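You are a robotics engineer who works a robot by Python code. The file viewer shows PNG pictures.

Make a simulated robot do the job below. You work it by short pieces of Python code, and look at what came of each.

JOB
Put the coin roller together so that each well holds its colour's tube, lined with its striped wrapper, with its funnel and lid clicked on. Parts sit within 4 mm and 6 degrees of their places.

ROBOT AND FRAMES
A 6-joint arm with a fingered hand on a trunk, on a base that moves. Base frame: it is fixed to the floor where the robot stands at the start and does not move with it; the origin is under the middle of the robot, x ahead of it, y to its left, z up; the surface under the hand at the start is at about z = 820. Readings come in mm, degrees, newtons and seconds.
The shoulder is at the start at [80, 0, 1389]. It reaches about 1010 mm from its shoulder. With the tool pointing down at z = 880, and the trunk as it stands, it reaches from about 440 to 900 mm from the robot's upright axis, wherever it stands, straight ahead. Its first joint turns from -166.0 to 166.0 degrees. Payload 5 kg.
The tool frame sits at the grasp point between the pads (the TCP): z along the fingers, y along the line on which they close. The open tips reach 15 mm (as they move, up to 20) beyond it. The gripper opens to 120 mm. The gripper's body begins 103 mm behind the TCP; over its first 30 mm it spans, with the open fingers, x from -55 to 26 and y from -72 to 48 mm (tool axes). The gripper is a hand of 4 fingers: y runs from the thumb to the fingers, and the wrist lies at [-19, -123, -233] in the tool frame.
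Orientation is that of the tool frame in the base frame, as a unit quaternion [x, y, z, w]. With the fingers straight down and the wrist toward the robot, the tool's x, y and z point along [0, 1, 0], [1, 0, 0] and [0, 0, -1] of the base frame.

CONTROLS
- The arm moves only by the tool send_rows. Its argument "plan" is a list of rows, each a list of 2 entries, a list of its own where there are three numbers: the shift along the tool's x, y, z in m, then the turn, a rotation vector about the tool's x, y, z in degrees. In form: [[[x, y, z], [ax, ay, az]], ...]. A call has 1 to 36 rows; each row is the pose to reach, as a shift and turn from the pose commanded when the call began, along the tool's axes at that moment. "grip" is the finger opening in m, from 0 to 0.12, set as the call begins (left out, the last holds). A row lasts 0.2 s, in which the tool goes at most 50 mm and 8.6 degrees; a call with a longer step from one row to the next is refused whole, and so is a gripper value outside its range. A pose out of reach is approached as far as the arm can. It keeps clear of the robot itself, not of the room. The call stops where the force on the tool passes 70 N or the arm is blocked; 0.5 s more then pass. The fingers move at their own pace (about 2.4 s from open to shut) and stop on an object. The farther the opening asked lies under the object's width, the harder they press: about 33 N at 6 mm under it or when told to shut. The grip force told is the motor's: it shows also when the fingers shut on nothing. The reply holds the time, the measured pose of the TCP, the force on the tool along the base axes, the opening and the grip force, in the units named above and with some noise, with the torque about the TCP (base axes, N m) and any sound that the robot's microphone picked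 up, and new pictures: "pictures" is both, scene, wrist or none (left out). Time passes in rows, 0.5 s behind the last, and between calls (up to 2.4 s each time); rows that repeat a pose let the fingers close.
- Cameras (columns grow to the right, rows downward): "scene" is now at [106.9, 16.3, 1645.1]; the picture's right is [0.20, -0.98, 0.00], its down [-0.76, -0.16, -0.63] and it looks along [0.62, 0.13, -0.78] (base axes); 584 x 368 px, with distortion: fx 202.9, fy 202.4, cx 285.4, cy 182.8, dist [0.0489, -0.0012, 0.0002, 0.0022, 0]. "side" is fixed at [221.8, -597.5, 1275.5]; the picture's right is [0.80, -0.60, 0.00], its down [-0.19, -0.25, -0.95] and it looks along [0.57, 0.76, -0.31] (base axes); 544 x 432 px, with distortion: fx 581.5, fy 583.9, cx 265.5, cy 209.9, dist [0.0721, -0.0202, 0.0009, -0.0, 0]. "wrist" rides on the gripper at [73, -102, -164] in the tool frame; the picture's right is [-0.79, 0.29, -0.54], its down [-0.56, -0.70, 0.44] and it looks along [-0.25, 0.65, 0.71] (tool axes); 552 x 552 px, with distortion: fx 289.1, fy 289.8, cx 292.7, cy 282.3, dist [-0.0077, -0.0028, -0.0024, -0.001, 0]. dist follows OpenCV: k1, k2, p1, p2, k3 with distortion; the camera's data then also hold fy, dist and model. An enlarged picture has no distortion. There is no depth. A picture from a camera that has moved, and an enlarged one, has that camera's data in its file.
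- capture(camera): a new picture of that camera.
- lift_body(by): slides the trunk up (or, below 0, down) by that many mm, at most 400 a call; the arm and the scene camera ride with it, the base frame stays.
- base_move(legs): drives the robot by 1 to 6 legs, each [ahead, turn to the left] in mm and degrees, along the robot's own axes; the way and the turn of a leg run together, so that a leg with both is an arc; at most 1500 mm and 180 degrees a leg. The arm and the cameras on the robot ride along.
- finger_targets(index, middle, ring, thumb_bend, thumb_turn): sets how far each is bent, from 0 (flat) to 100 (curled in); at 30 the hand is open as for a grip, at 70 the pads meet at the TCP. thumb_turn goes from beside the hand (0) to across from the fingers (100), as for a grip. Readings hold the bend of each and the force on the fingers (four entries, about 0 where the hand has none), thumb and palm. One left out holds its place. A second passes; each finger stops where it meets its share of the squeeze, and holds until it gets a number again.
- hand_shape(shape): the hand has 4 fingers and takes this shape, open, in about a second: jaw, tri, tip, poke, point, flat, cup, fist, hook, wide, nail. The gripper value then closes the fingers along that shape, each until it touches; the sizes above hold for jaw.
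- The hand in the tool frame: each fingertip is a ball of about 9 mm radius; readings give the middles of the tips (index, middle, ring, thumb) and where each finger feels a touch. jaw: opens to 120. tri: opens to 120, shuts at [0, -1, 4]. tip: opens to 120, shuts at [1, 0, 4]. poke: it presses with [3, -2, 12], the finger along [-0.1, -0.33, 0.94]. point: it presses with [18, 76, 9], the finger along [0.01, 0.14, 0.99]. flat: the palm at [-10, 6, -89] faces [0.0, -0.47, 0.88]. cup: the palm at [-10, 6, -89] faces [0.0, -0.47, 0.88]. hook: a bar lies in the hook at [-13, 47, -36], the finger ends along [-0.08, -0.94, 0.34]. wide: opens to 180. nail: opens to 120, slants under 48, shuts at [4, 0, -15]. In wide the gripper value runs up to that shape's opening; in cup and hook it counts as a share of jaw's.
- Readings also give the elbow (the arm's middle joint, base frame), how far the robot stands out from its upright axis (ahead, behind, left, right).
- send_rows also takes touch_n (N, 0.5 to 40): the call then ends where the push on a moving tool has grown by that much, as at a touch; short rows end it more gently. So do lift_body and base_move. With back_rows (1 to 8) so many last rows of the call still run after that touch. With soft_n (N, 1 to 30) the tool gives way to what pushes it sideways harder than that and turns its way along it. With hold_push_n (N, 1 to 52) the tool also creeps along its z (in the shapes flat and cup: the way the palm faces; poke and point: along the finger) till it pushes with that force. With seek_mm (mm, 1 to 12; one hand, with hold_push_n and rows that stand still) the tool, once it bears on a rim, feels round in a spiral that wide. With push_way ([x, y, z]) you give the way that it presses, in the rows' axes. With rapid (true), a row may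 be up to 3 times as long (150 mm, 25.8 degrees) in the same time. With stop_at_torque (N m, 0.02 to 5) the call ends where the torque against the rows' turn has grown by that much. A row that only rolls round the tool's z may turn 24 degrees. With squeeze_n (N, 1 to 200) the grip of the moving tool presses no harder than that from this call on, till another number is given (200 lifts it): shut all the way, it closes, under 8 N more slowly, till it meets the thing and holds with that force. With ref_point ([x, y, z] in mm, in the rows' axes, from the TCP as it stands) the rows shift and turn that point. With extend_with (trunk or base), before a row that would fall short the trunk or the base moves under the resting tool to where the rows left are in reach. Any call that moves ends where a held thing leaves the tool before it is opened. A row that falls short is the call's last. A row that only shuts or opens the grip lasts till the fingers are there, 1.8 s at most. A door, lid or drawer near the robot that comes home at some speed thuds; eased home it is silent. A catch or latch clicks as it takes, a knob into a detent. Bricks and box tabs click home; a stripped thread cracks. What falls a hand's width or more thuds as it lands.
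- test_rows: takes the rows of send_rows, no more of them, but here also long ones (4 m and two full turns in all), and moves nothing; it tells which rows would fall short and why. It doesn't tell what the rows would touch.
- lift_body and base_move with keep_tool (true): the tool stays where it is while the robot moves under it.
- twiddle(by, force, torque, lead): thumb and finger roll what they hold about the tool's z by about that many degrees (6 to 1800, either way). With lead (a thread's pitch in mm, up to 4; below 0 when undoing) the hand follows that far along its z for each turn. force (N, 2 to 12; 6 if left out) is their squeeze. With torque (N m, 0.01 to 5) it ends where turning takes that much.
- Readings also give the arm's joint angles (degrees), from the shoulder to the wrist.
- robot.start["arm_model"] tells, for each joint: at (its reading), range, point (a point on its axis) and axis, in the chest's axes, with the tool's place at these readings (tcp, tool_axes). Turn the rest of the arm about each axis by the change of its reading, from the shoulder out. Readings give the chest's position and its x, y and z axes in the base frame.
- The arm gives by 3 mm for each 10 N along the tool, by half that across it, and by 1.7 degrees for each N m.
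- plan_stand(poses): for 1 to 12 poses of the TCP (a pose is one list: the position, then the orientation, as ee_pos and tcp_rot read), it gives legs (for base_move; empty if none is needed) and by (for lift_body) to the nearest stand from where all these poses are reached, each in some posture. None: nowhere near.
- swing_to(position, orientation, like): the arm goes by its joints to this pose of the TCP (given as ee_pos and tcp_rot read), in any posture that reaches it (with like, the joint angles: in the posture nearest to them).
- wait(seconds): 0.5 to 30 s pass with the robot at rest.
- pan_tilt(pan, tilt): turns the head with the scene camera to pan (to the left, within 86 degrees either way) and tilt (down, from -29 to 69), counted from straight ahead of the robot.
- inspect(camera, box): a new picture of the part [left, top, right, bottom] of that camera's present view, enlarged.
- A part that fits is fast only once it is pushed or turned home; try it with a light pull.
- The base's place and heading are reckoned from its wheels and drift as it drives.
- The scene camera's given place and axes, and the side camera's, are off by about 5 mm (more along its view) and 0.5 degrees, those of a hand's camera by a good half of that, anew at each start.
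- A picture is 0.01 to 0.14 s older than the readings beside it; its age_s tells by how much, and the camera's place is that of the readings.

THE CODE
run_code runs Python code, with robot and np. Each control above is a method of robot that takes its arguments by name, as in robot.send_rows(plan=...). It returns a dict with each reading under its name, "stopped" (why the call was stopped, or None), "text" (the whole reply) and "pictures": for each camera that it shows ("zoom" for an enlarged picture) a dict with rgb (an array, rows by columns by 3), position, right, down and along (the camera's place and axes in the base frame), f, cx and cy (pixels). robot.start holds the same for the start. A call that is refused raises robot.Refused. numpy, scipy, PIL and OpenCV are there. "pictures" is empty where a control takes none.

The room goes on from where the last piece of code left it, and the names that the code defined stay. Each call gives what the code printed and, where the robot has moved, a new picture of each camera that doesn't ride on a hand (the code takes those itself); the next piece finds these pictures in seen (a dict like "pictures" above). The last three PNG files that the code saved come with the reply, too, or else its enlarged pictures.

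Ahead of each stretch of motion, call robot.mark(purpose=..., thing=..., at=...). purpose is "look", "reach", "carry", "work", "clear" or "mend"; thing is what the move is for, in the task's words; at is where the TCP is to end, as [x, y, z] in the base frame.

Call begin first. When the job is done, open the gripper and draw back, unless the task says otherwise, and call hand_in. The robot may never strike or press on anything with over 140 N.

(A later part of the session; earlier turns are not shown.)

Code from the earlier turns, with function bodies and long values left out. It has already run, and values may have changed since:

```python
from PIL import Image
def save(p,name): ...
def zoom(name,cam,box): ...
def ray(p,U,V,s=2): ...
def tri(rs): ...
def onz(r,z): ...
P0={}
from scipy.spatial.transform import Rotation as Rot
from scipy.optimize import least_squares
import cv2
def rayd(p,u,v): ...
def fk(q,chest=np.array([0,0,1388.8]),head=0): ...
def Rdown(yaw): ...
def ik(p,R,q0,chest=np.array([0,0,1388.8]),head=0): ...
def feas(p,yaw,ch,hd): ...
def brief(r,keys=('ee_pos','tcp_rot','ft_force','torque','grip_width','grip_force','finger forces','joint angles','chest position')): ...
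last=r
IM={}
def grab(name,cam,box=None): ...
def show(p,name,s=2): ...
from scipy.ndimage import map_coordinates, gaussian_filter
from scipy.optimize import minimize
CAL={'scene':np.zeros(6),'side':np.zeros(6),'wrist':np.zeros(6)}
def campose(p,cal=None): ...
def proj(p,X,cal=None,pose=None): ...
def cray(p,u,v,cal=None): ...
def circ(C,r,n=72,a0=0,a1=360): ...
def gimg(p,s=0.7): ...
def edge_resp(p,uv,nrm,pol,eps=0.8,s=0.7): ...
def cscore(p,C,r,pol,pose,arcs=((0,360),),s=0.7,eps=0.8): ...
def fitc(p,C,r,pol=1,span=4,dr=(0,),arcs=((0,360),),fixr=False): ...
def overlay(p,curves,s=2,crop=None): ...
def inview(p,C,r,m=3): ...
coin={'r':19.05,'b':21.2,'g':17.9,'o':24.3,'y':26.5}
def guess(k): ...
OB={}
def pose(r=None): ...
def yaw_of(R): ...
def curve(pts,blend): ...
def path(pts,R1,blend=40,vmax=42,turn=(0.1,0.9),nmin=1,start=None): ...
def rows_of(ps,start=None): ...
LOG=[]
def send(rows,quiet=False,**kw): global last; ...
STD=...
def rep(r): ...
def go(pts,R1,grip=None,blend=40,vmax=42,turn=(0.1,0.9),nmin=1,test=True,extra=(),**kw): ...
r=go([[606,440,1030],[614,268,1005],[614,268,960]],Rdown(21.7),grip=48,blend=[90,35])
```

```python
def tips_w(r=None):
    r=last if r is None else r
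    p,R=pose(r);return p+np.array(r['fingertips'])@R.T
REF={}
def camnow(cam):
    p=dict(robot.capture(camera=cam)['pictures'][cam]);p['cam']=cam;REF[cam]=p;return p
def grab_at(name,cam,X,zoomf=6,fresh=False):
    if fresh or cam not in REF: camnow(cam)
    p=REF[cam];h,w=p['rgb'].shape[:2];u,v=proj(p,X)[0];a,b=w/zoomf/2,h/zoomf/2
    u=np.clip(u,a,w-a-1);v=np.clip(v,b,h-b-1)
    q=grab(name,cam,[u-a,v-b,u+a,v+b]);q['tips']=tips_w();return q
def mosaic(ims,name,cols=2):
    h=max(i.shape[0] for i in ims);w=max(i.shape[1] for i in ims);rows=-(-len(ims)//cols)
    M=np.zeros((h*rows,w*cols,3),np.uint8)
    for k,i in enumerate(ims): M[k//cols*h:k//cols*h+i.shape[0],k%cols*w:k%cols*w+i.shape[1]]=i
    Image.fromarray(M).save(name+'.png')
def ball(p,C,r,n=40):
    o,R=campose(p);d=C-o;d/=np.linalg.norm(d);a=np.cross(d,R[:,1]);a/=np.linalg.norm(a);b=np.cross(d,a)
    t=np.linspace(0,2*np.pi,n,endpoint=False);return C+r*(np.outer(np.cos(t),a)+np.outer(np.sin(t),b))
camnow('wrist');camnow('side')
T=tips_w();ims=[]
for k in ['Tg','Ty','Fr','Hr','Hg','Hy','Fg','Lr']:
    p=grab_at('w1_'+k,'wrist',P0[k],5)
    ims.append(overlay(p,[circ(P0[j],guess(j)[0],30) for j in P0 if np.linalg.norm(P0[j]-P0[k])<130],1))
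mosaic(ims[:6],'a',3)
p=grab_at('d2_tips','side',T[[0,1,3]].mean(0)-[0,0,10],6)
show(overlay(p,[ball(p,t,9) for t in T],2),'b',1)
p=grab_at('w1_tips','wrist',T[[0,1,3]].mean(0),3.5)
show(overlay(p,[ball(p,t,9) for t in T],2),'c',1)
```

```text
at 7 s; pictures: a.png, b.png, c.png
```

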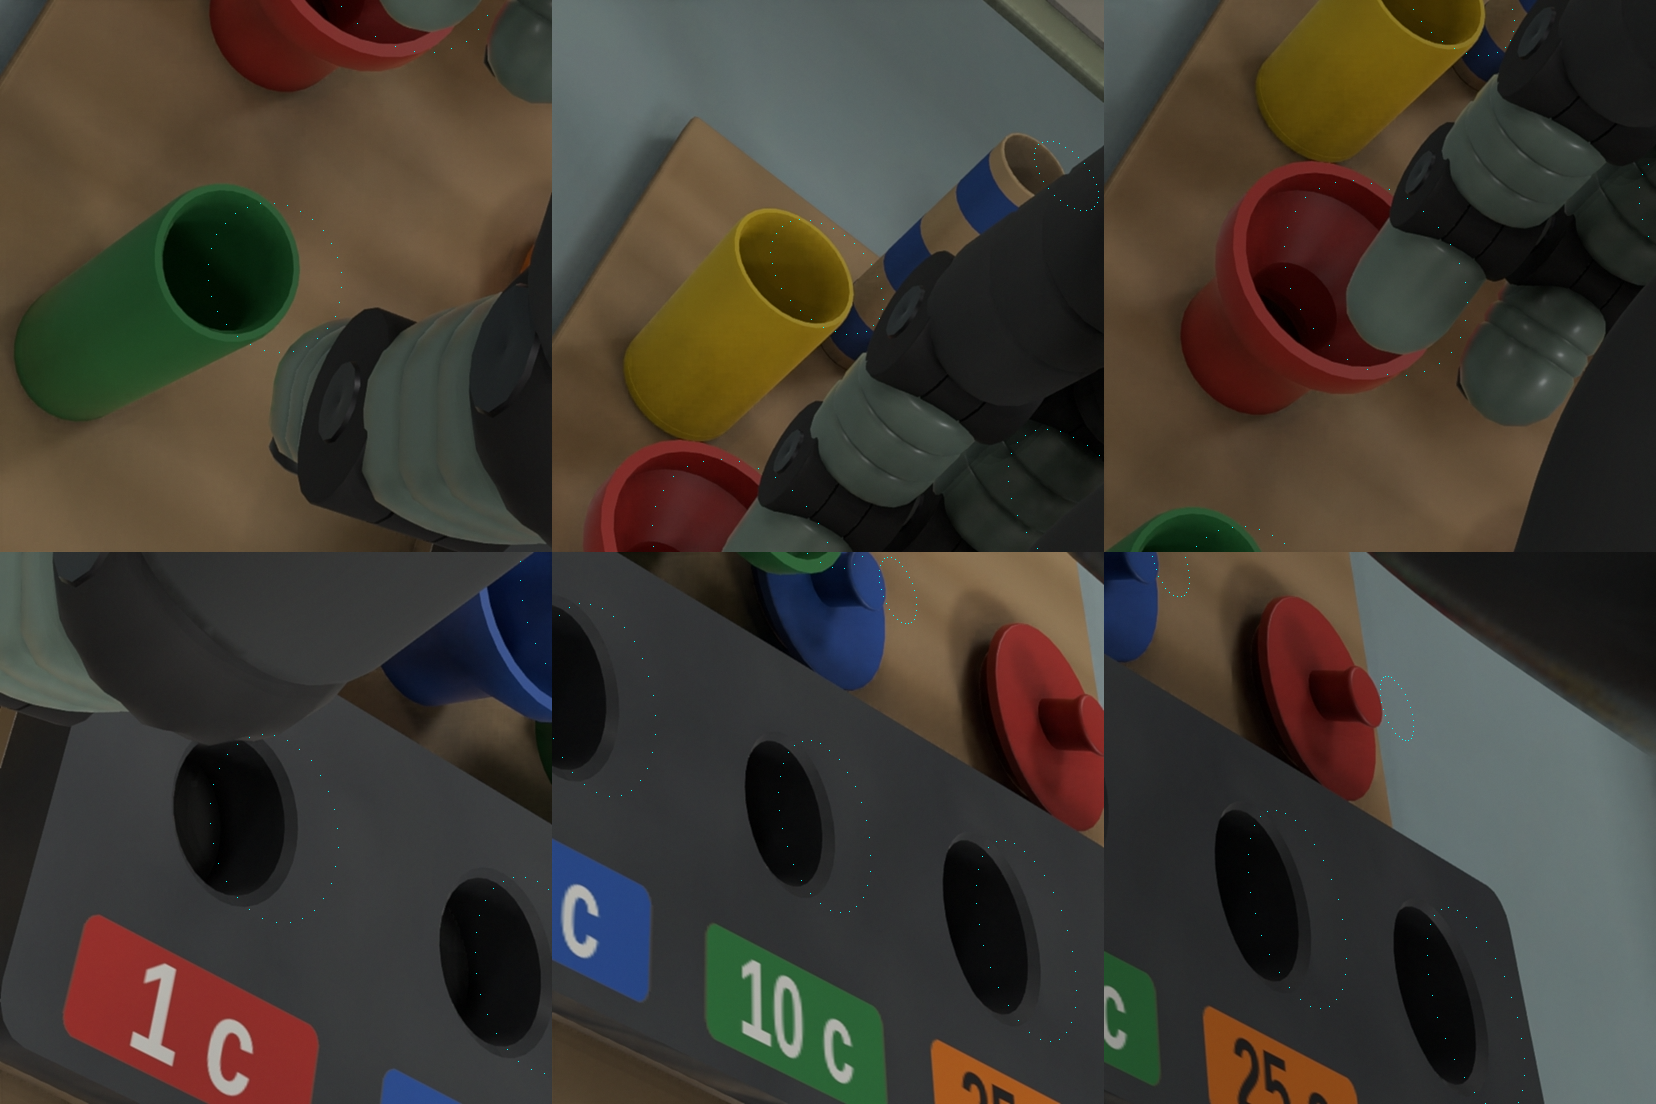

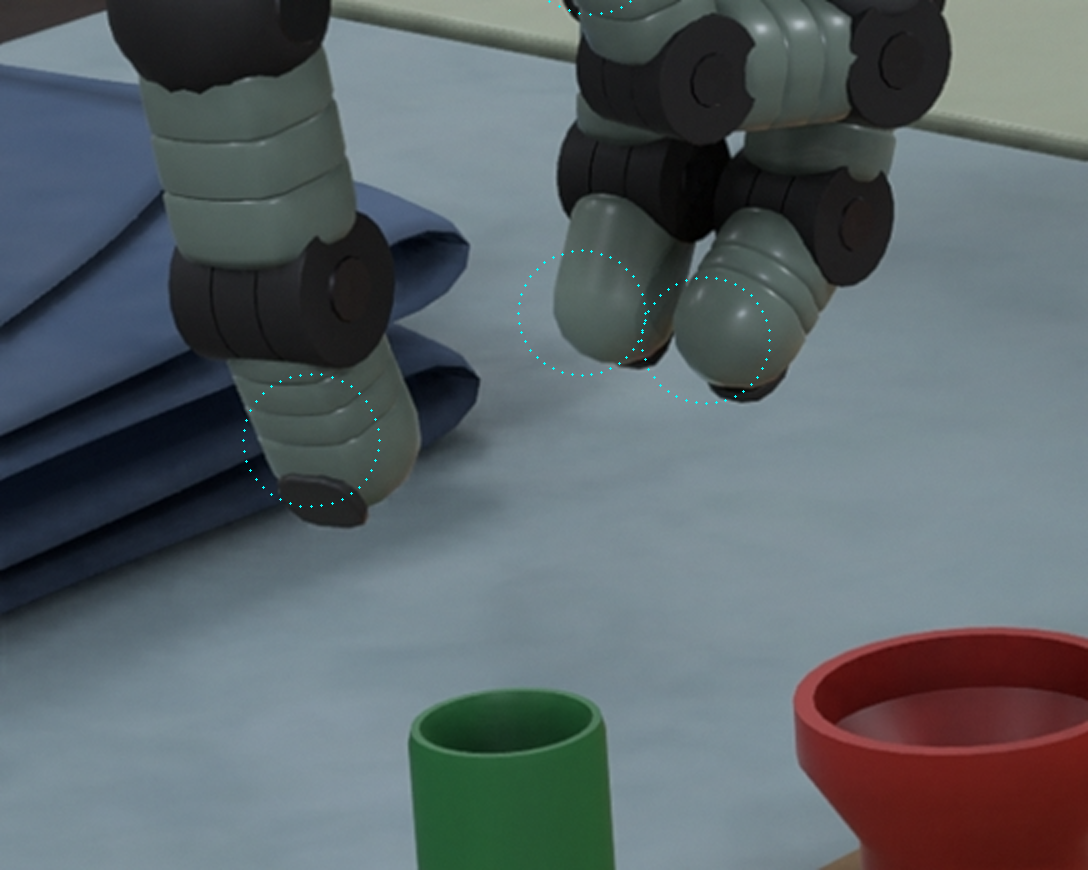

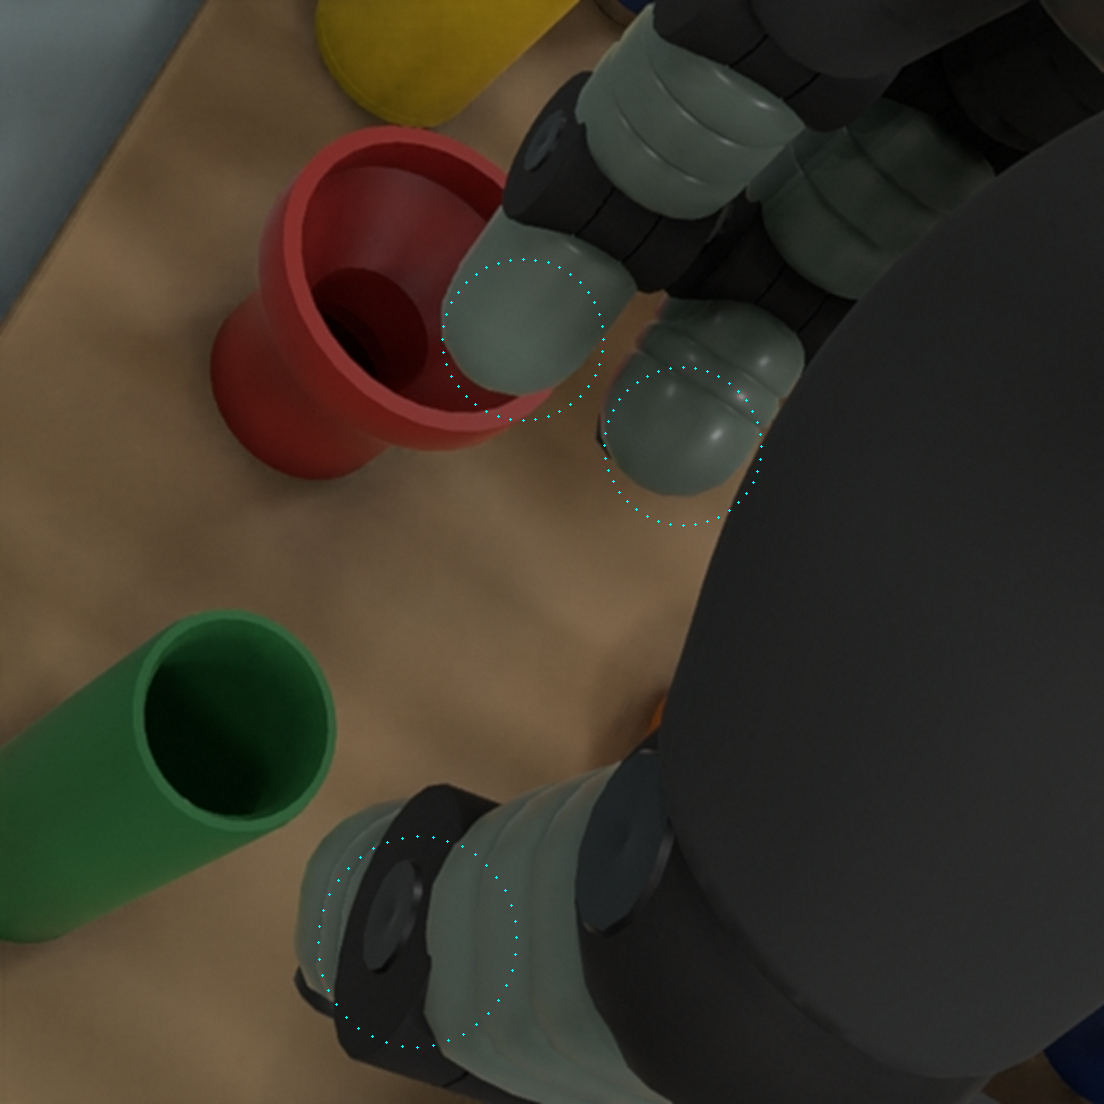

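```python
def far_az(p,C):
    o,_=campose(p);d=C-o;return np.degrees(np.arctan2(d[1],d[0]))
def fitwell(p,C,c,span=3,free=False,ro=None,ri=None,dz=2.0):
    pose_=campose(p);o,R=pose_;C=np.array(C,float);px=np.linalg.norm(C-o)/p['f'];az=far_az(p,C)
    ro=coin[c]/2+7.3 if ro is None else ro; ri=ro-2 if ri is None else ri
    def cen(a,b):
        d=C+R[:,0]*a+R[:,1]*b-o;return o+d*(C[2]-o[2])/d[2]
    def sc(x,s):
        X=cen(x[0],x[1]);a,b,d=(x[2:5] if free else (0,0,0))
        return cscore(p,X,ro+a,1,pose_,((0,360),),s,max(.8,s))+.45*cscore(p,X-[0,0,dz+d],ri+b,1,pose_,((az-80,az+80),),s,max(.8,s))
    st=max(px*1.2,span/8);g=np.arange(-span,span+.01,st);sm=max(1.0,round(st/px*.6,1))
    x=np.array(max((sc([a,b,0,0,0],sm),a,b) for a in g for b in g)[1:]+((0,0,0) if free else ()))
    for s_ in (sm,0.7):
        res=minimize(lambda x:-sc(x,s_),x,method='Nelder-Mead',options=dict(xatol=.01,fatol=1e-4,initial_simplex=np.vstack([x,x+np.eye(len(x))*px])));x=res.x
    return cen(x[0],x[1]),(ro+x[2],ri+x[3],dz+x[4]) if free else ro,-res.fun
OBS=[]  # (image, key, u, v, sigma_mm)
def add(nm,k,C,sig):
    global OBS
    OBS=[o for o in OBS if not(o[0]==nm and o[1]==k)]
    u,v=proj(IM[nm],C)[0];OBS.append((nm,k,u,v,sig))
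for (pre,k),(nm,C,r,s) in OB.items():
    if k[0]=='H':
        C,r,s=fitwell(IM[nm],C,k[1],3,free=True);print(nm,k,C-P0[k],np.round(np.array(r)-[coin[k[1]]/2,coin[k[1]]/2,0],2).tolist(),round(s,2))
    if pre=='s1_' and k in('Lr','Ly'):
        C,r,s=fitc(IM[nm],P0[k]+[2.3,1.5,0],8,0,span=1,fixr=True);print(k,C-P0[k])
    add(nm,k,C,.25 if k[0] in 'TWF' else .4)
# wrist, first by hand then by fit
for nm,k,u,v in [('w1_Tg','Tg',228,262),('w1_Ty','Ty',243,268),('w1_Hr','Hr',235,266),('w1_Hg','Hg',237,264),('w1_Hg','Ho',439,375),('w1_Hy','Hy',338,443),('w1_Hy','Lr',260,143),('w1_Hr','Hb',494,411)]:
    C=onz(cray(IM[nm],u,v),P0[k][2])
    if k[0]=='H': C,r,s=fitwell(IM[nm],C,k[1],2,free=True)
    else: C,r,s=fitc(IM[nm],C,*guess(k),span=1.5)
    print(nm,k,C-P0[k],np.round(r,2).tolist(),round(s,2));add(nm,k,C,.25)
TIPOBS=[('d2_tips',0,614,304),('d2_tips',1,738,333),('d2_tips',3,347,438),('w1_tips',0,520,317),('w1_tips',1,680,418)]
TIPOBS=[(n,IM[n]['tips'][i],(u+.5)/2-.5,(v+.5)/2-.5,.6) for n,i,u,v in TIPOBS]
P={k:v.copy() for k,v in P0.items()}
def bundle(verbose=True,imsig=(.25,.04)):
    global CAL,P
    keys=sorted(P);ki={k:i for i,k in enumerate(keys)}
    def unpack(x): return {'scene':x[:6],'side':x[6:12],'wrist':x[12:18]},x[18:].reshape(-1,3)
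    def res(x,det=False):
        cal,X=unpack(x);out=[];poses={};d=[]
        for nm,k,u,v,sg in OBS+TIPOBS:
            p=IM[nm]
            if nm not in poses: poses[nm]=campose(p,cal)
            Y=X[ki[k]] if isinstance(k,str) else k
            e=(proj(p,Y,pose=poses[nm])[0]-[u,v])*((Y-poses[nm][0])@poses[nm][1][:,2])/p['f']
            out+=list(e/sg);d.append((nm,k if isinstance(k,str) else 'tip',e))
        if det: return d
        for t,sg in (('H',.1),('F',.15),('L',.25)):
            z=np.array([X[ki[k],2] for k in keys if k[0]==t and len(k)==2]);out+=list((z-z.mean())/sg)
        H=np.array([X[ki['H'+c],:2] for c in 'rbgoy']);out+=list(np.diff(H,2,axis=0).ravel()/.15)
        out+=list(cal['scene']/[3,3,6,.35,.35,.35])+list(cal['side']/[5,4,8,.45,.45,.4])+list(cal['wrist']/[2,2,3,.2,.2,.2])
        out+=list(((X-np.array([P[k] for k in keys]))/300).ravel())
        return np.array(out)
    x0=np.r_[CAL['scene'],CAL['side'],CAL['wrist'],np.array([P[k] for k in keys]).ravel()]
    r=least_squares(res,x0,loss='soft_l1',f_scale=2)
    cal,X=unpack(r.x);CAL={k:v.copy() for k,v in cal.items()};P={k:X[ki[k]].copy() for k in keys}
    cov=np.linalg.inv(r.jac.T@r.jac);sd=np.sqrt(np.diag(cov))
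    if verbose:
        for c in CAL: print(c,CAL[c].round(2).tolist())
        print('cost',r.cost,'sd Hg',sd[18+3*ki['Hg']:21+3*ki['Hg']].round(2).tolist())
        for nm,k,e in res(r.x,True):
            if np.abs(e).max()>.45: print('  res',nm,k,e.round(2).tolist())
bundle()
for k in sorted(P): print(k,P[k],P[k]-P0[k])
```

```text
s1_2 Hb [-0.2  1.5  0. ] [5.37, 4.91, -1.31] 2.11
s1_3 Hg [1.7 1.1 0. ] [7.07, 5.08, 2.19] 1.98
s1_3 Ho [1.8 1.2 0. ] [7.24, 5.29, 2.45] 1.9
s1_2 Hr [-0.4  1.6  0. ] [5.4, 5.21, -0.49] 2.22
s1_3 Hy [1.8 1.4 0. ] [7.37, 5.36, 2.02] 1.7
Lr [2.3 0.6 0. ]
Ly [2.  1.9 0. ]
d1_4 Hb [-2.6 -1.2  0. ] [7.28, 5.29, 2.04] 1.63
d1_8 Hg [-2.9 -1.4  0. ] [7.12, 5.32, 1.97] 1.58
d1_11 Ho [-3.3 -0.7  0. ] [7.23, 5.26, 2.02] 1.53
d1_1 Hr [-2.4 -1.6  0. ] [7.31, 5.34, 2.05] 1.77
d1_11 Hy [-3.7 -0.3  0. ] [7.17, 5.3, 2.04] 1.55
w1_Tg Tg [-4.5  6.9  0. ] 12.51 0.9
w1_Ty Ty [-6.8  7.1  0. ] 17.02 0.59
w1_Hr Hr [-5.3  8.9  0. ] [16.54, 14.65, 2.11] 1.44
w1_Hg Hg [-6.3 11.1  0. ] [16.07, 14.19, 2.1] 1.65
w1_Hg Ho [-7.  12.8  0. ] [19.15, 17.25, 2.0] 1.64
w1_Hy Hy [-7.8 14.8  0. ] [20.07, 18.37, 1.98] 1.46
w1_Hy Lr [-8.7 14.7  0. ] 7.9 1.36
w1_Hr Hb [-5.7  9.8  0. ] [17.77, 15.89, 2.22] 1.48
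scene [-0.75, 1.41, 1.73, -0.19, -0.21, 0.21]
side [-2.88, 0.98, -3.66, -0.03, -0.06, 0.18]
wrist [0.14, 3.02, -0.13, 0.1, 0.07, -0.03]
cost 13.453809628641388 sd Hg [0.97, 1.33, 0.7]
  res s1_2 Hb [0.39, -0.71]
  res s1_3 Hg [-0.24, 0.51]
  res s1_2 Hr [0.14, -0.56]
  res d2_tips tip [-0.01, -0.58]
  res w1_tips tip [-0.13, 0.59]
Fb [754.  110.2 878.6] [-4.   4.9 -4.5]
Fg [774.2  48.8 878.6] [-3.6  4.6 -4.3]
Fo [804.7 255.  878.6] [-3.4  5.3 -3.6]
Fr [699.4 301.3 878.6] [-4.9  4.8 -3.3]
Fy [888.2  40.4 878.6] [-3.1  4.2 -4.5]
Hb [679.5  77.1 865.9] [-4.   4.7 -4.1]
Hg [708.5   4.6 865.9] [-3.6  4.5 -4.6]
Ho [737.4 -67.8 865.9] [-3.3  4.5 -5. ]
Hr [650.5 149.4 865.9] [-4.3  5.  -3.9]
Hy [ 766.4 -140.2  865.9] [-3.1  4.5 -5.5]
Lb [796.8 -15.1 855. ] [-2.3  5.  -5.5]
Lg [823.7 136.8 855. ] [-3.2  5.  -4.5]
Lo [715.4 188.9 855. ] [-3.9  4.8 -4. ]
Lr [ 837.4 -117.8  855.1] [-2.   4.  -6.2]
Ly [921.  -38.8 854.9] [-2.5  4.7 -5.8]
Tb [939.   70.5 913.5] [-2.6  4.2 -4.9]
Tg [609.5 272.7 904.2] [-4.8  4.6 -2.3]
To [898.  172.6 905.5] [-3.1  4.7 -4.5]
Tr [845.7  -1.4 911.7] [-3.   3.6 -4.6]
Ty [768.1 343.3 891.3] [-4.2  5.3 -3.3]
Wb [836.4 326.8 921.4] [-3.9  5.3 -3.5]
Wg [959.   20.2 911.3] [-1.8  4.2 -5.4]
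Wo [877.3 224.6 913.3] [-2.8  5.3 -4.4]
Wr [918.1 122.5 919.3] [-2.1  4.7 -4.7]
Wy [999.8 -82.1 899.4] [-1.2  4.  -6.1]
at 7 s; pictures: none, as the robot has not moved
```

```python
RIN={'T':lambda c:coin[c]/2+3.0,'W':lambda c:coin[c]/2+0.0,'F':lambda c:23.7,'H':lambda c:coin[c]/2+7.3,'L':lambda c:8.1}
def rin(k): return RIN[k[0]](k[1])
def refit(nm,k,span=1.5,sig=.25,fixr=False,arcs=((0,360),),addit=True):
    if k[0]=='H': C,r,s=fitwell(IM[nm],P[k],k[1],span)
    else: C,r,s=fitc(IM[nm],P[k],rin(k),0 if k[0]=='L' else 1,span=span,fixr=fixr,arcs=arcs)
    print(nm,k,(C-P[k])[:2].round(2).tolist(),'dr',round(r-rin(k),2),'s',round(s,2))
    if addit: add(nm,k,C,sig)
    return C
for nm,k in [('s1_2','Hr'),('s1_2','Hb'),('s1_3','Hg'),('w1_Tg','Tg'),('w1_Ty','Ty'),('w1_Fr','Fr'),('w1_Fg','Fg')]: refit(nm,k,span=1)
for nm in ['w0_a','w0_b','w0_c']:
    for k in ['Tg','Fr','Fo','Fb','Fy','Hr','Hb','Hg','Ho']:
        if inview(IM[nm],P[k],rin(k))>8: refit(nm,k,span=3,sig=.8,addit=False)
mosaic([overlay(IM[n],[circ(P[j],rin(j),60) for j in P if np.linalg.norm(P[j]-c)<330],1) for n,c in [('w1_Tg',P['Tg']),('w1_Ty',P['Ty']),('w1_Fg',P['Fg']),('w0_a',P['Fb']),('w0_b',P['Fb']),('w0_c',P['Fb'])]],'a',3)
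```

```text
s1_2 Hr [0.79, 0.17] dr 0.0 s 1.72
s1_2 Hb [0.6, 0.14] dr 0.0 s 1.77
s1_3 Hg [0.4, -0.0] dr 0.0 s 1.94
w1_Tg Tg [-0.41, 0.3] dr 0.12 s 1.46
w1_Ty Ty [-1.12, -0.71] dr 0.11 s 1.56
w1_Fr Fr [-0.73, -0.39] dr 0.07 s 1.22
w1_Fg Fg [-0.51, -0.13] dr 0.11 s 1.7
w0_a Fr [1.62, 0.32] dr 0.07 s 1.67
w0_a Fo [1.53, 0.34] dr 0.07 s 1.84
w0_b Fb [2.12, 0.12] dr 0.07 s 1.67
w0_b Fy [2.09, 0.25] dr 0.09 s 1.81
w0_c Fb [2.1, 0.11] dr 0.09 s 1.71
w0_c Hr [2.5, 0.37] dr 0.0 s 1.69
w0_c Hb [2.55, 0.33] dr 0.0 s 1.75
w0_c Hg [2.56, 0.22] dr 0.0 s 1.8
at 7 s; pictures: a.png
```

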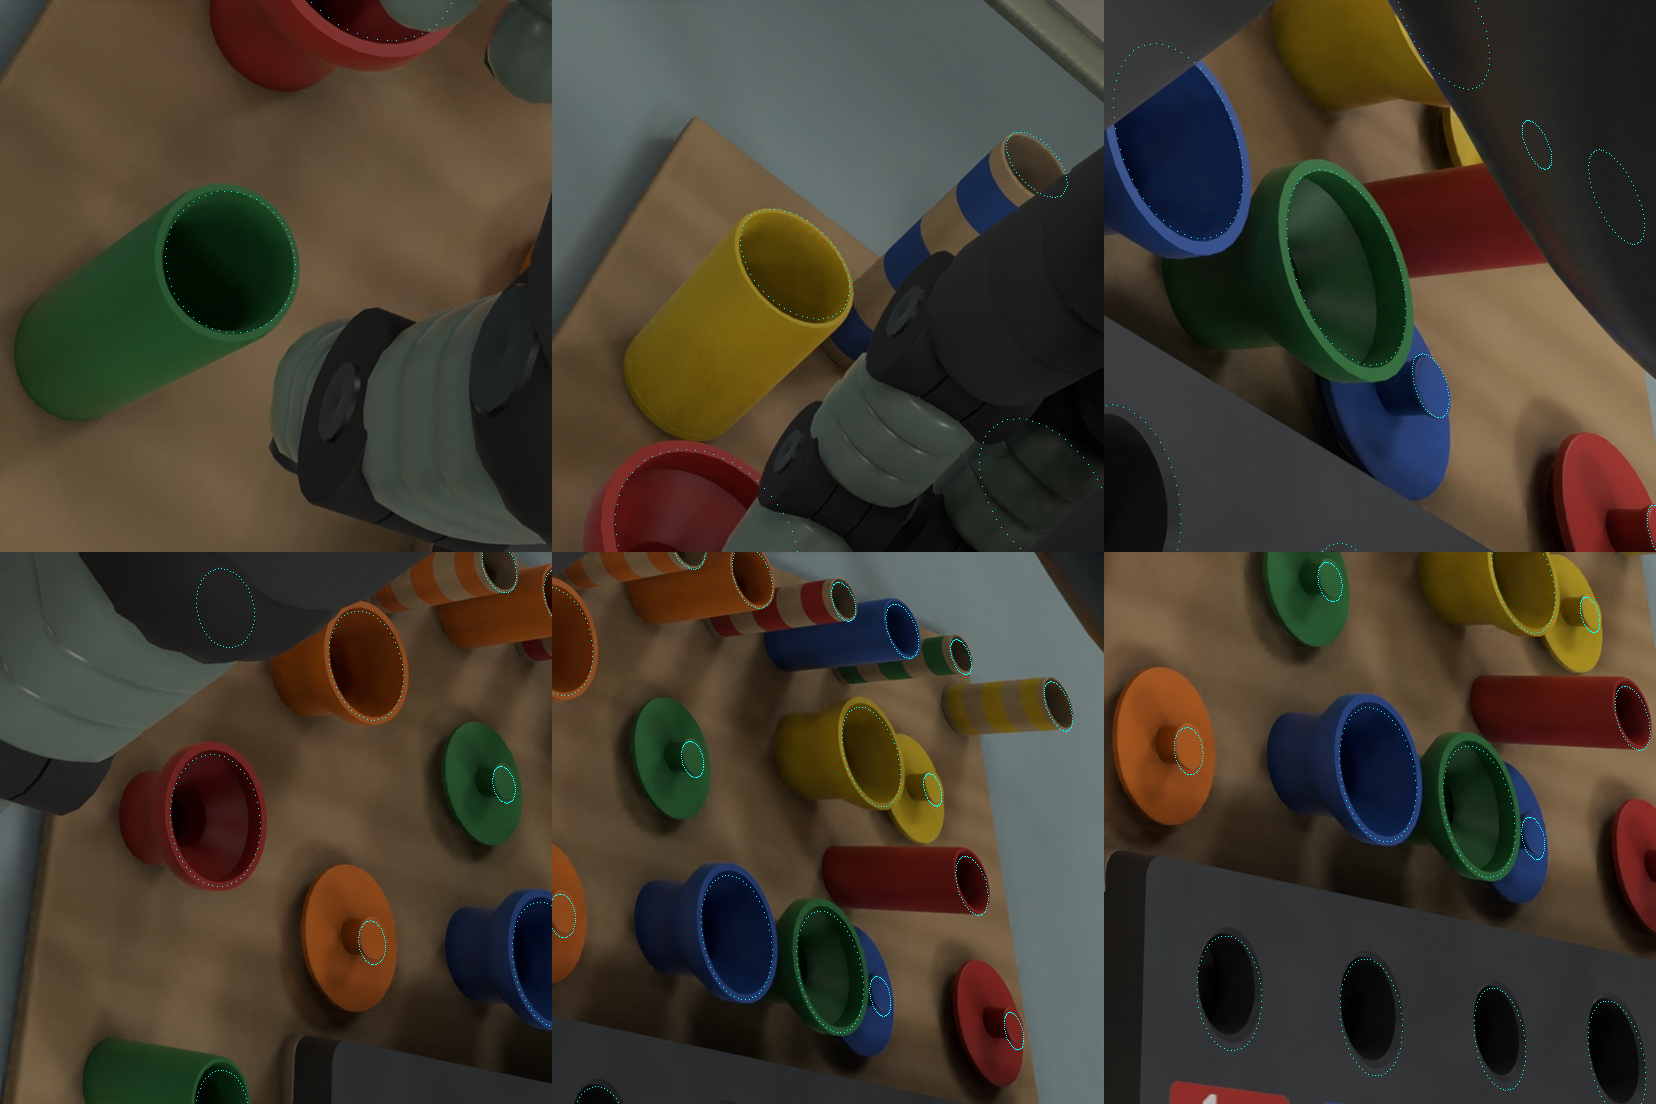

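```python
import io,contextlib
with contextlib.redirect_stdout(io.StringIO()):
    for nm,ks in [('w0_a',['Fr','Fo']),('w0_b',['Fy']),('w0_c',['Fb','Hr','Hg'])]:
        for k in ks: refit(nm,k,span=3,sig=.7)
bundle()
for k in sorted(P): print(k,P[k],end=' | ')
print()
def sil(p,C,zs,r0,half=4):
    # left and right silhouette offsets of an upright cylinder at C
    o,R=campose(p);d=(C-o)*[1,1,0];d/=np.linalg.norm(d);l=np.array([-d[1],d[0],0]);out=[]
    for sg in (1,-1):
        rs=np.arange(r0-half,r0+half,.05);sc=[]
        for r in rs:
            X=np.array([[C[0],C[1],z] for z in zs])+sg*r*l
            uv=proj(p,X);n=proj(p,X+sg*l*.1)-uv;n/=np.linalg.norm(n,axis=1)[:,None]
            sc.append(edge_resp(p,uv,n,0).mean())
        out.append(rs[np.argmax(sc)])
    return round((out[0]+out[1])/2,2),round((out[0]-out[1])/2,2)
def best(pre,C,r): return IM[max([n for n in IM if n.startswith(pre)],key=lambda n:inview(IM[n],C,r))]
def zedge(p,C,r,z0,half=5,arc=55):
    az=far_az(p,C)+180;zs=np.arange(z0-half,z0+half,.1)
    s=[cscore(p,np.array([C[0],C[1],z]),r,0,campose(p),((az-arc,az+arc),)) for z in zs]
    return round(zs[np.argmax(s)],1)
for k in ['Tg','Ty','To','Tr','Wo','Wr','Wg','Wy']:
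    r0=coin[k[1]]/2+(4.5 if k[0]=='T' else .8);C=P[k].copy();C[2]=850;p=best('d1_',C,r0)
    r,off=sil(p,C,np.arange(840,862,1.),r0,2)
    print(k,'r-coin/2',round(r-coin[k[1]]/2,2),'off',off,'bottom',zedge(p,C,r,830,4))
for k in ['Fr','Fo']:
    C=P[k].copy();C[2]=850;p=best('d1_',C,27)
    print(k,[(z,sil(p,C,np.arange(z-1,z+1,.5),rr,4)[0]) for z,rr in [(834,18),(842,18),(850,19),(854,19),(858,20),(862,22),(866,24),(870,26),(874,26),(877,26)]],'bottom',zedge(p,C,coin[k[1]]/2+8,830,4))
p=grab_at('Ly_side','side',P['Ly']-[0,0,12]);C=P['Ly']
show(overlay(p,[circ(C,8.3,30),circ(C-[0,0,14],26.7,60),circ(C-[0,0,17],26.7,60),circ(C-[0,0,25],23,60)],2),'a',1)
```

```text
scene [-2.37, -0.9, -1.1, -0.35, -0.06, 0.33]
side [-3.08, 1.08, -7.35, -0.05, -0.02, 0.26]
wrist [0.36, 1.9, -0.91, -0.12, 0.09, 0.12]
cost 11.600390107260974 sd Hg [0.71, 0.86, 0.6]
  res d2_tips tip [0.24, -0.81]
  res w1_tips tip [-0.46, 0.66]
Fb [753.5 108.8 878.3] | Fg [773.5  47.1 878.4] | Fo [804.5 253.8 878.3] | Fr [699.1 300.6 878.3] | Fy [887.6  38.4 878.3] | Hb [679.   75.8 865.7] | Hg [707.8   3.  865.7] | Ho [736.5 -69.8 865.7] | Hr [650.3 148.6 865.7] | Hy [ 765.2 -142.6  865.7] | Lb [795.9 -17.1 854.7] | Lg [823.2 135.1 854.7] | Lo [714.8 187.8 854.7] | Lr [ 836.4 -120.2  854.8] | Ly [920.2 -41.2 854.6] | Tb [938.6  68.4 913.2] | Tg [609.3 272.7 903.7] | To [897.7 170.9 905.2] | Tr [845.2  -3.4 911.5] | Ty [767.8 342.1 891.3] | Wb [836.4 325.7 921.2] | Wg [958.5  17.9 911.1] | Wo [877.1 223.1 913.1] | Wr [917.9 120.6 919.1] | Wy [999.1 -84.8 899.2] | 
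Tg r-coin/2 4.9 off 0.1 bottom 831.8
Ty r-coin/2 3.63 off -1.08 bottom 830.9
To r-coin/2 4.85 off 0.05 bottom 831.3
Tr r-coin/2 4.78 off -0.03 bottom 831.7
Wo r-coin/2 0.93 off 0.18 bottom 830.7
Wr r-coin/2 0.86 off 0.2 bottom 830.8
Wg r-coin/2 0.9 off 0.15 bottom 830.7
Wy r-coin/2 0.88 off 0.18 bottom 830.8
Fr [(834, np.float64(17.95)), (842, np.float64(17.9)), (850, np.float64(17.73)), (854, np.float64(17.95)), (858, np.float64(20.2)), (862, np.float64(23.03)), (866, np.float64(25.68)), (870, np.float64(27.1)), (874, np.float64(27.13)), (877, np.float64(23.68))] bottom 831.0
Fo [(834, np.float64(20.48)), (842, np.float64(20.53)), (850, np.float64(20.43)), (854, np.float64(20.6)), (858, np.float64(22.08)), (862, np.float64(24.05)), (866, np.float64(25.88)), (870, np.float64(26.88)), (874, np.float64(26.85)), (877, np.float64(23.68))] bottom 830.9
at 7 s; pictures: a.png
```

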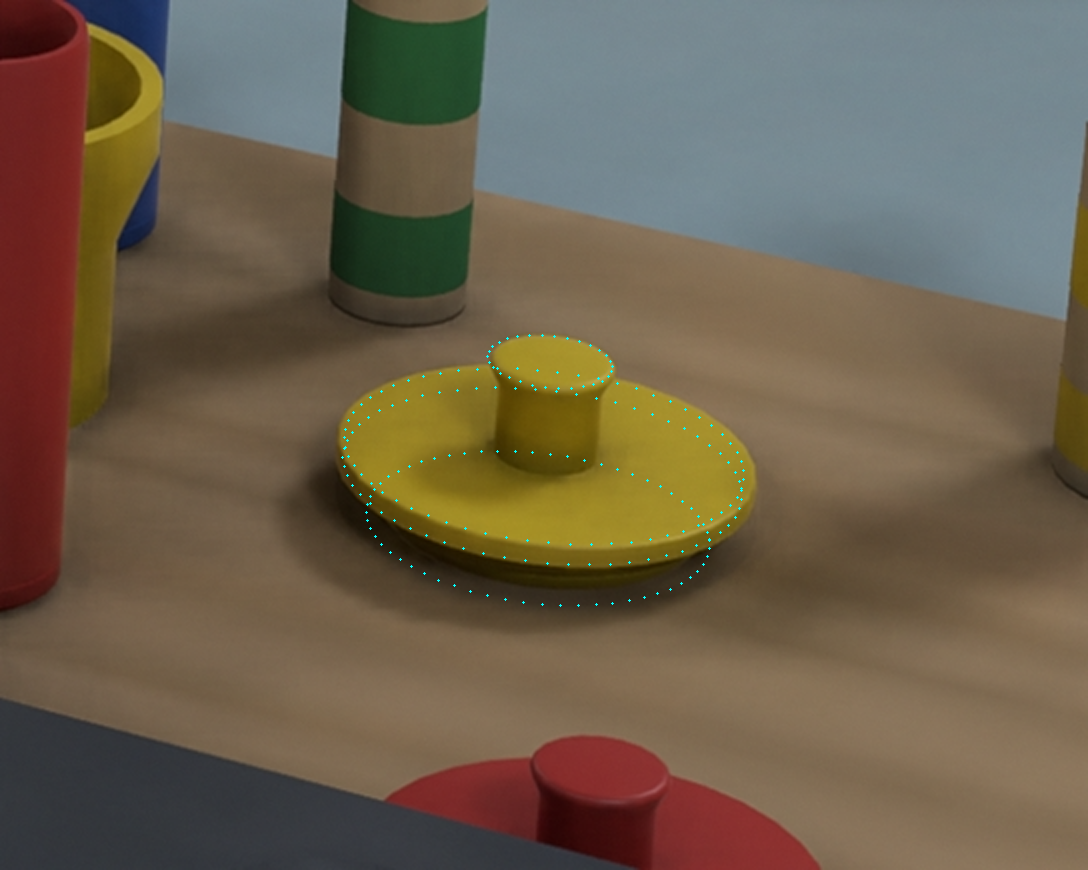

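```python
ZB=830.8
ROUT={'T':lambda c:coin[c]/2+4.7,'W':lambda c:coin[c]/2+.8,'F':lambda c:27.0,'L':lambda c:7.0}
def rout(k): return ROUT[k[0]](k[1])
def seat_y(r): return -0.35+((r+10)-np.sqrt((r+9)**2-11.5**2))/2
def grasp_pose(k,yaw,depth):
    R=Rdown(yaw);return P[k]-R@np.array([-0.7,seat_y(rout(k)),0])+[0,0,4.5-depth],R
HOLD=[[0,0,0],[0,0,0]]
g,R=grasp_pose('Tg',21.7,12);print(g)
robot.mark(purpose='reach',thing='green tube',at=g.round().tolist())
go([g+[0,0,30],g],R,blend=15,vmax=25)
r=send([HOLD],grip=0,squeeze_n=12);print(r['text'])
camnow('wrist');camnow('side')
a=grab_at('tg_w','wrist',P['Tg']-[0,0,25],3.5);b=grab_at('tg_s','side',P['Tg']-[0,0,25],5)
def cyl(C,r,h,ax=np.array([0,0,-1.])): return [circ(C,r,40),circ(C+ax*h,r,40)]
mosaic([overlay(p,cyl(P['Tg'],rout('Tg'),73)+[ball(p,t,9) for t in tips_w()],1.5) for p in (a,b)],'a')
```

```text
[607.4 272.8 896.2]
t=8.4 stop=None p=[607.  273.4 896.4] yaw=21.6 tilt=[-0.13, -0.19] F=[0.1, -0.3, 0.0] M=[0.02, -0.03, -0.03] w=45.8 gf=0.1 ff=[0.1, 0.1, 0.0, 0.0, 0.1, 0.1] {"joints allow a turn about the tool's z of": [80.0, -100.0]}
t=9.9 stop=None p=[607.4 273.6 896.4] yaw=21.6 tilt=[-0.13, -0.19] F=[0.5, 0.1, -0.4] M=[-0.03, -0.04, 0.02] w=19.5 gf=12.1 ff=[4.5, 3.6, 0.0, 0.1, 8.2, 0.0] {'mean force': [0.02, 0.03, 0.14], 'touch': [[7.4, 11.5, 5.2], [-8.5, 12.8, 4.4], None, [0.1, -12.0, 3.2]], "joints allow a turn about the tool's z of": [80.0, -100.0]}
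clock: 9.9
ee_pos: [607.4, 273.6, 896.4]
tcp_rot: [0.562, 0.827, -0.002, 0.0]
ft_force: [0.5, 0.1, -0.4]
mean force: [0.02, 0.03, 0.14]
torque: [-0.03, -0.04, 0.02]
grip_width: 19.5
grip_force: 12.1
shape: tri
bend: [64.0, 63.0, 97.0, 63.0, 100.0]
finger forces: [4.5, 3.6, 0.0, 0.1, 8.2, 0.0]
fingertips: [[12.0, 17.0, 4.7], [-11.7, 18.7, 3.4], [-33.0, -8.4, -67.0], [-0.8, -19.9, 3.0]]
touch: [[7.4, 11.5, 5.2], [-8.5, 12.8, 4.4], -, [0.1, -12.0, 3.2]]
joint angles: [-21.1, -6.0, 0.0, 118.6, -7.2, -76.4, 11.0]
elbow: [224.1, 32.8, 1035.1]
joints allow a turn about the tool's z of: [80.0, -100.0]
trunk travel left (down, up): [-723.0, 117.0]
robot x, y, heading: [150.0, 20.7, 11.9]
stands out: [570.0, 296.0, 338.0, 338.0]
chest position: [152.1, 16.7, 1444.0]
chest axes: [[0.978, 0.2086, -0.0001], [-0.2086, 0.978, 0.0], [0.0001, 0.0, 1.0]]
head pan, tilt: [11.8, 50.9]
at 10 s; pictures: scene, side, a.png
```

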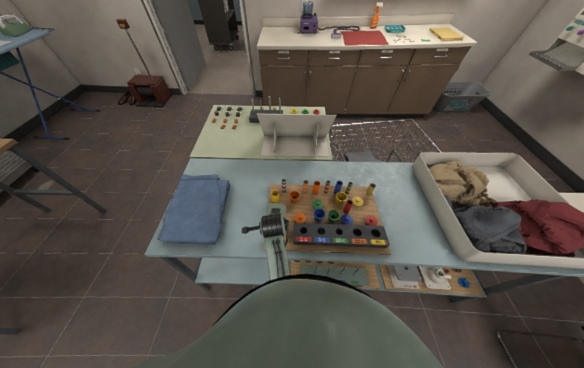

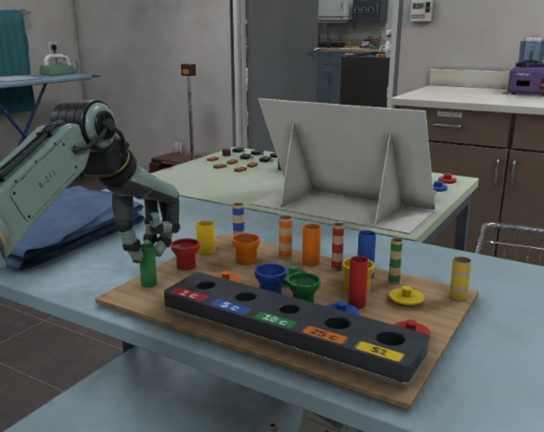

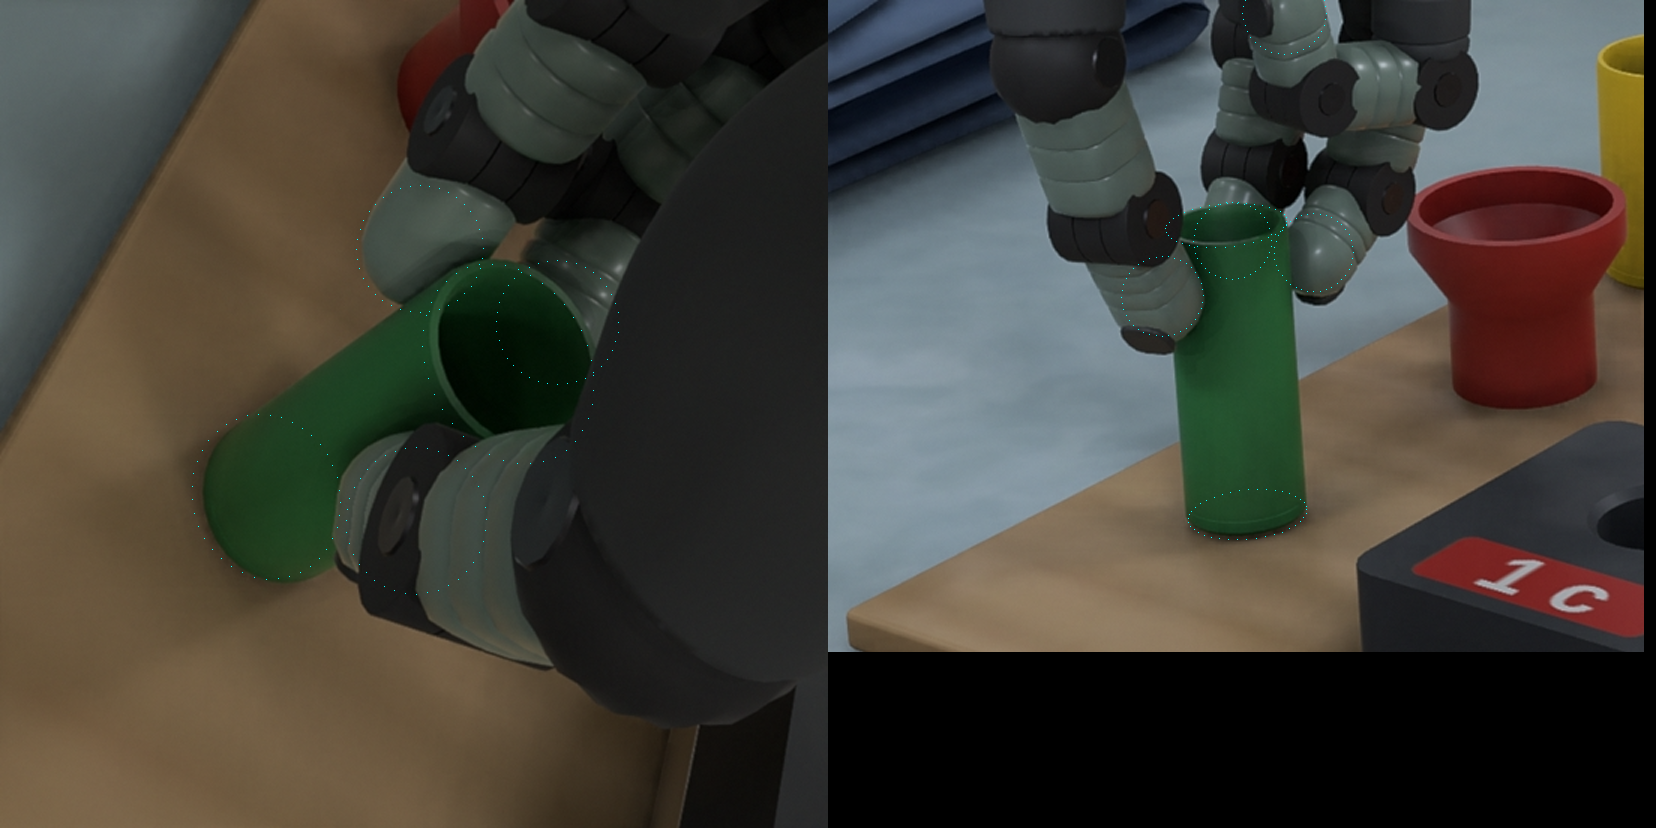

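```python
HT={k:P[k][2]-ZB for k in P if k[0]!='H'}
def frame(ax):
    a=np.cross([0,1,0],ax);a/=np.linalg.norm(a);return a,np.cross(ax,a)
def model_edges(p,pose_,B,ax,spec):
    # B: bottom centre, ax: up axis. spec: list of ('sil',r,h0,h1,w) or ('arc',r,h,a0,a1,pol,w); angle 0 faces the camera
    o=pose_[0];Xs=[];Ts=[];Cs=[];pols=[];ws=[]
    v=o-B;v=v-ax*(v@ax);D=np.linalg.norm(v);e1=v/D;e2=np.cross(ax,e1)
    for s in spec:
        if s[0]=='sil':
            _,r,h0,h1,w=s;hs=np.linspace(h0,h1,max(4,int(abs(h1-h0)/1.2)));c=r/D
            for sg in (1,-1):
                C=B+np.outer(hs,ax);Xs.append(C+r*(c*e1+sg*np.sqrt(1-c*c)*e2));Ts.append(np.tile(ax,(len(hs),1)));Cs.append(C);pols+=[0]*len(hs);ws+=[w]*len(hs)
        else:
            _,r,h,a0,a1,pol,w=s;t=np.radians(np.linspace(a0,a1,max(6,int(np.radians(a1-a0)*r/1.2))))
            C=np.tile(B+h*ax,(len(t),1));Xs.append(C+r*(np.outer(np.cos(t),e1)+np.outer(np.sin(t),e2)));Ts.append(np.outer(-np.sin(t),e1)+np.outer(np.cos(t),e2));Cs.append(C);pols+=[pol]*len(t);ws+=[w]*len(t)
    return np.vstack(Xs),np.vstack(Ts),np.vstack(Cs),np.array(pols),np.array(ws)
def model_score(p,pose_,B,ax,spec,s):
    X,T,C,pol,w=model_edges(p,pose_,B,ax,spec)
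    uv=proj(p,X,pose=pose_);t=proj(p,X+.1*T,pose=pose_)-uv;n=np.c_[t[:,1],-t[:,0]];n/=np.linalg.norm(n,axis=1)[:,None]
    n*=np.sign(np.sum(n*(uv-proj(p,C,pose=pose_)),1))[:,None];e=np.zeros(len(X))
    for q in set(pol):
        m=pol==q;e[m]=edge_resp(p,uv[m],n[m],q,max(.8,s),s)
    return (e*w).sum()/w.sum()
def fitpose(ims,B0,ax0,specs,h,scales=(6,3,1.5,.8),fixz=False):
    poses=[campose(p) for p in ims];a,b=frame(ax0)
    def un(x):
        B=B0+np.array([x[0],x[1],0 if fixz else x[2]]);top=B0+ax0*h+np.array([x[3],x[4],0]);ax=top-(B0+np.array([x[0],x[1],0]));return B,ax/np.linalg.norm(ax)
    x=np.zeros(5)
    for s in scales:
        f=lambda x:-sum(model_score(p,q,*un(x),sp,s) for p,q,sp in zip(ims,poses,specs))
        r=minimize(f,x,method='Nelder-Mead',options=dict(xatol=.02,fatol=1e-4,maxfev=700,initial_simplex=np.vstack([x,x+np.eye(5)*s*.25])));x=r.x
    B,ax=un(x);return B,ax,[round(model_score(p,q,B,ax,sp,.8),2) for p,q,sp in zip(ims,poses,specs)]
def spec_of(k):
    r=rout(k);h=HT[k]
    if k[0] in 'TW': return [('sil',r,2,h-22,1),('arc',r-(.3 if k[0]=='T' else 0),0.2,-75,75,0,1),('arc',rin(k),h,-180,180,1,.6)]
def tilt(ax): return np.degrees(np.arcsin(ax[:2])).round(2).tolist()
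HELD={}
def took(k):
    p,R=pose();HELD.update(k=k,B=R.T@(P[k]-[0,0,HT[k]]-p),ax=R.T@np.array([0,0,1.]))
def held_w():
    p,R=pose();return p+R@HELD['B'],R@HELD['ax']
def look_held(tag,tgt=None,zw=3.5,zs=5,scales=(6,3,1.5,.8),upd=True):
    k=HELD['k'];B,ax=held_w();camnow('wrist');camnow('side');mid=B+ax*HT[k]*.35
    ims=[grab_at(tag+'_w','wrist',B+ax*HT[k]*.45,zw),grab_at(tag+'_s','side',mid,zs)];sp=spec_of(k)
    B1,ax1,sc=fitpose(ims,B,ax,[sp,sp],HT[k],scales)
    p,R=pose()
    print(k,'bottom',B1,'moved',(B1-B).round(2).tolist(),'tilt',tilt(ax1),'score',sc,'| in tool',(R.T@(B1-p)).round(2).tolist(), '' if tgt is None else f'| to target {(B1-P[tgt]).round(2).tolist()}')
    if upd: HELD.update(B=R.T@(B1-p),ax=R.T@ax1)
    mosaic([overlay(q,[model_edges(q,campose(q),B1,ax1,sp)[0]]+([] if tgt is None else [circ(P[tgt],rin(tgt),60)]),1.5) for q in ims],'a')
    return B1,ax1
def tcp_for(Bt,R): return np.array(Bt)-R@HELD['B']
took('Tg');R=Rdown(21.7);p,_=pose()
t=tcp_for(P['Hg']+[0,0,8],R);print(t)
robot.mark(purpose='carry',thing='green tube',at=(t-[0,0,33]).round().tolist())
go([[p[0],p[1],962],[t[0],t[1],962],t],R,blend=[35,20])
look_held('tg1','Hg')
```

```text
[705.8   3.7 939.3]
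t=12.7 stop=None p=[707.4   1.7 937.5] yaw=21.8 tilt=[0.13, 0.19] F=[-0.9, 0.0, -0.2] M=[0.02, -0.01, 0.0] w=18.0 gf=12.3 ff=[6.8, 5.5, 0.1, 0.0, 11.1, 0.0] {'touch': [[8.1, 10.8, 4.5], [-8.4, 13.1, 3.0], None, [-0.7, -12.9, 3.3]], "joints allow a turn about the tool's z of": [100.0, -60.0]}
Tg bottom [707.6   0.2 873.1] moved [-1.95, -1.13, 1.24] tilt [1.03, 0.06] score [np.float64(0.6), np.float64(0.82)] | in tool [-1.66, -0.6, 64.35] | to target [-0.17, -2.87, 7.48]
at 13 s; pictures: scene, side, a.png
```

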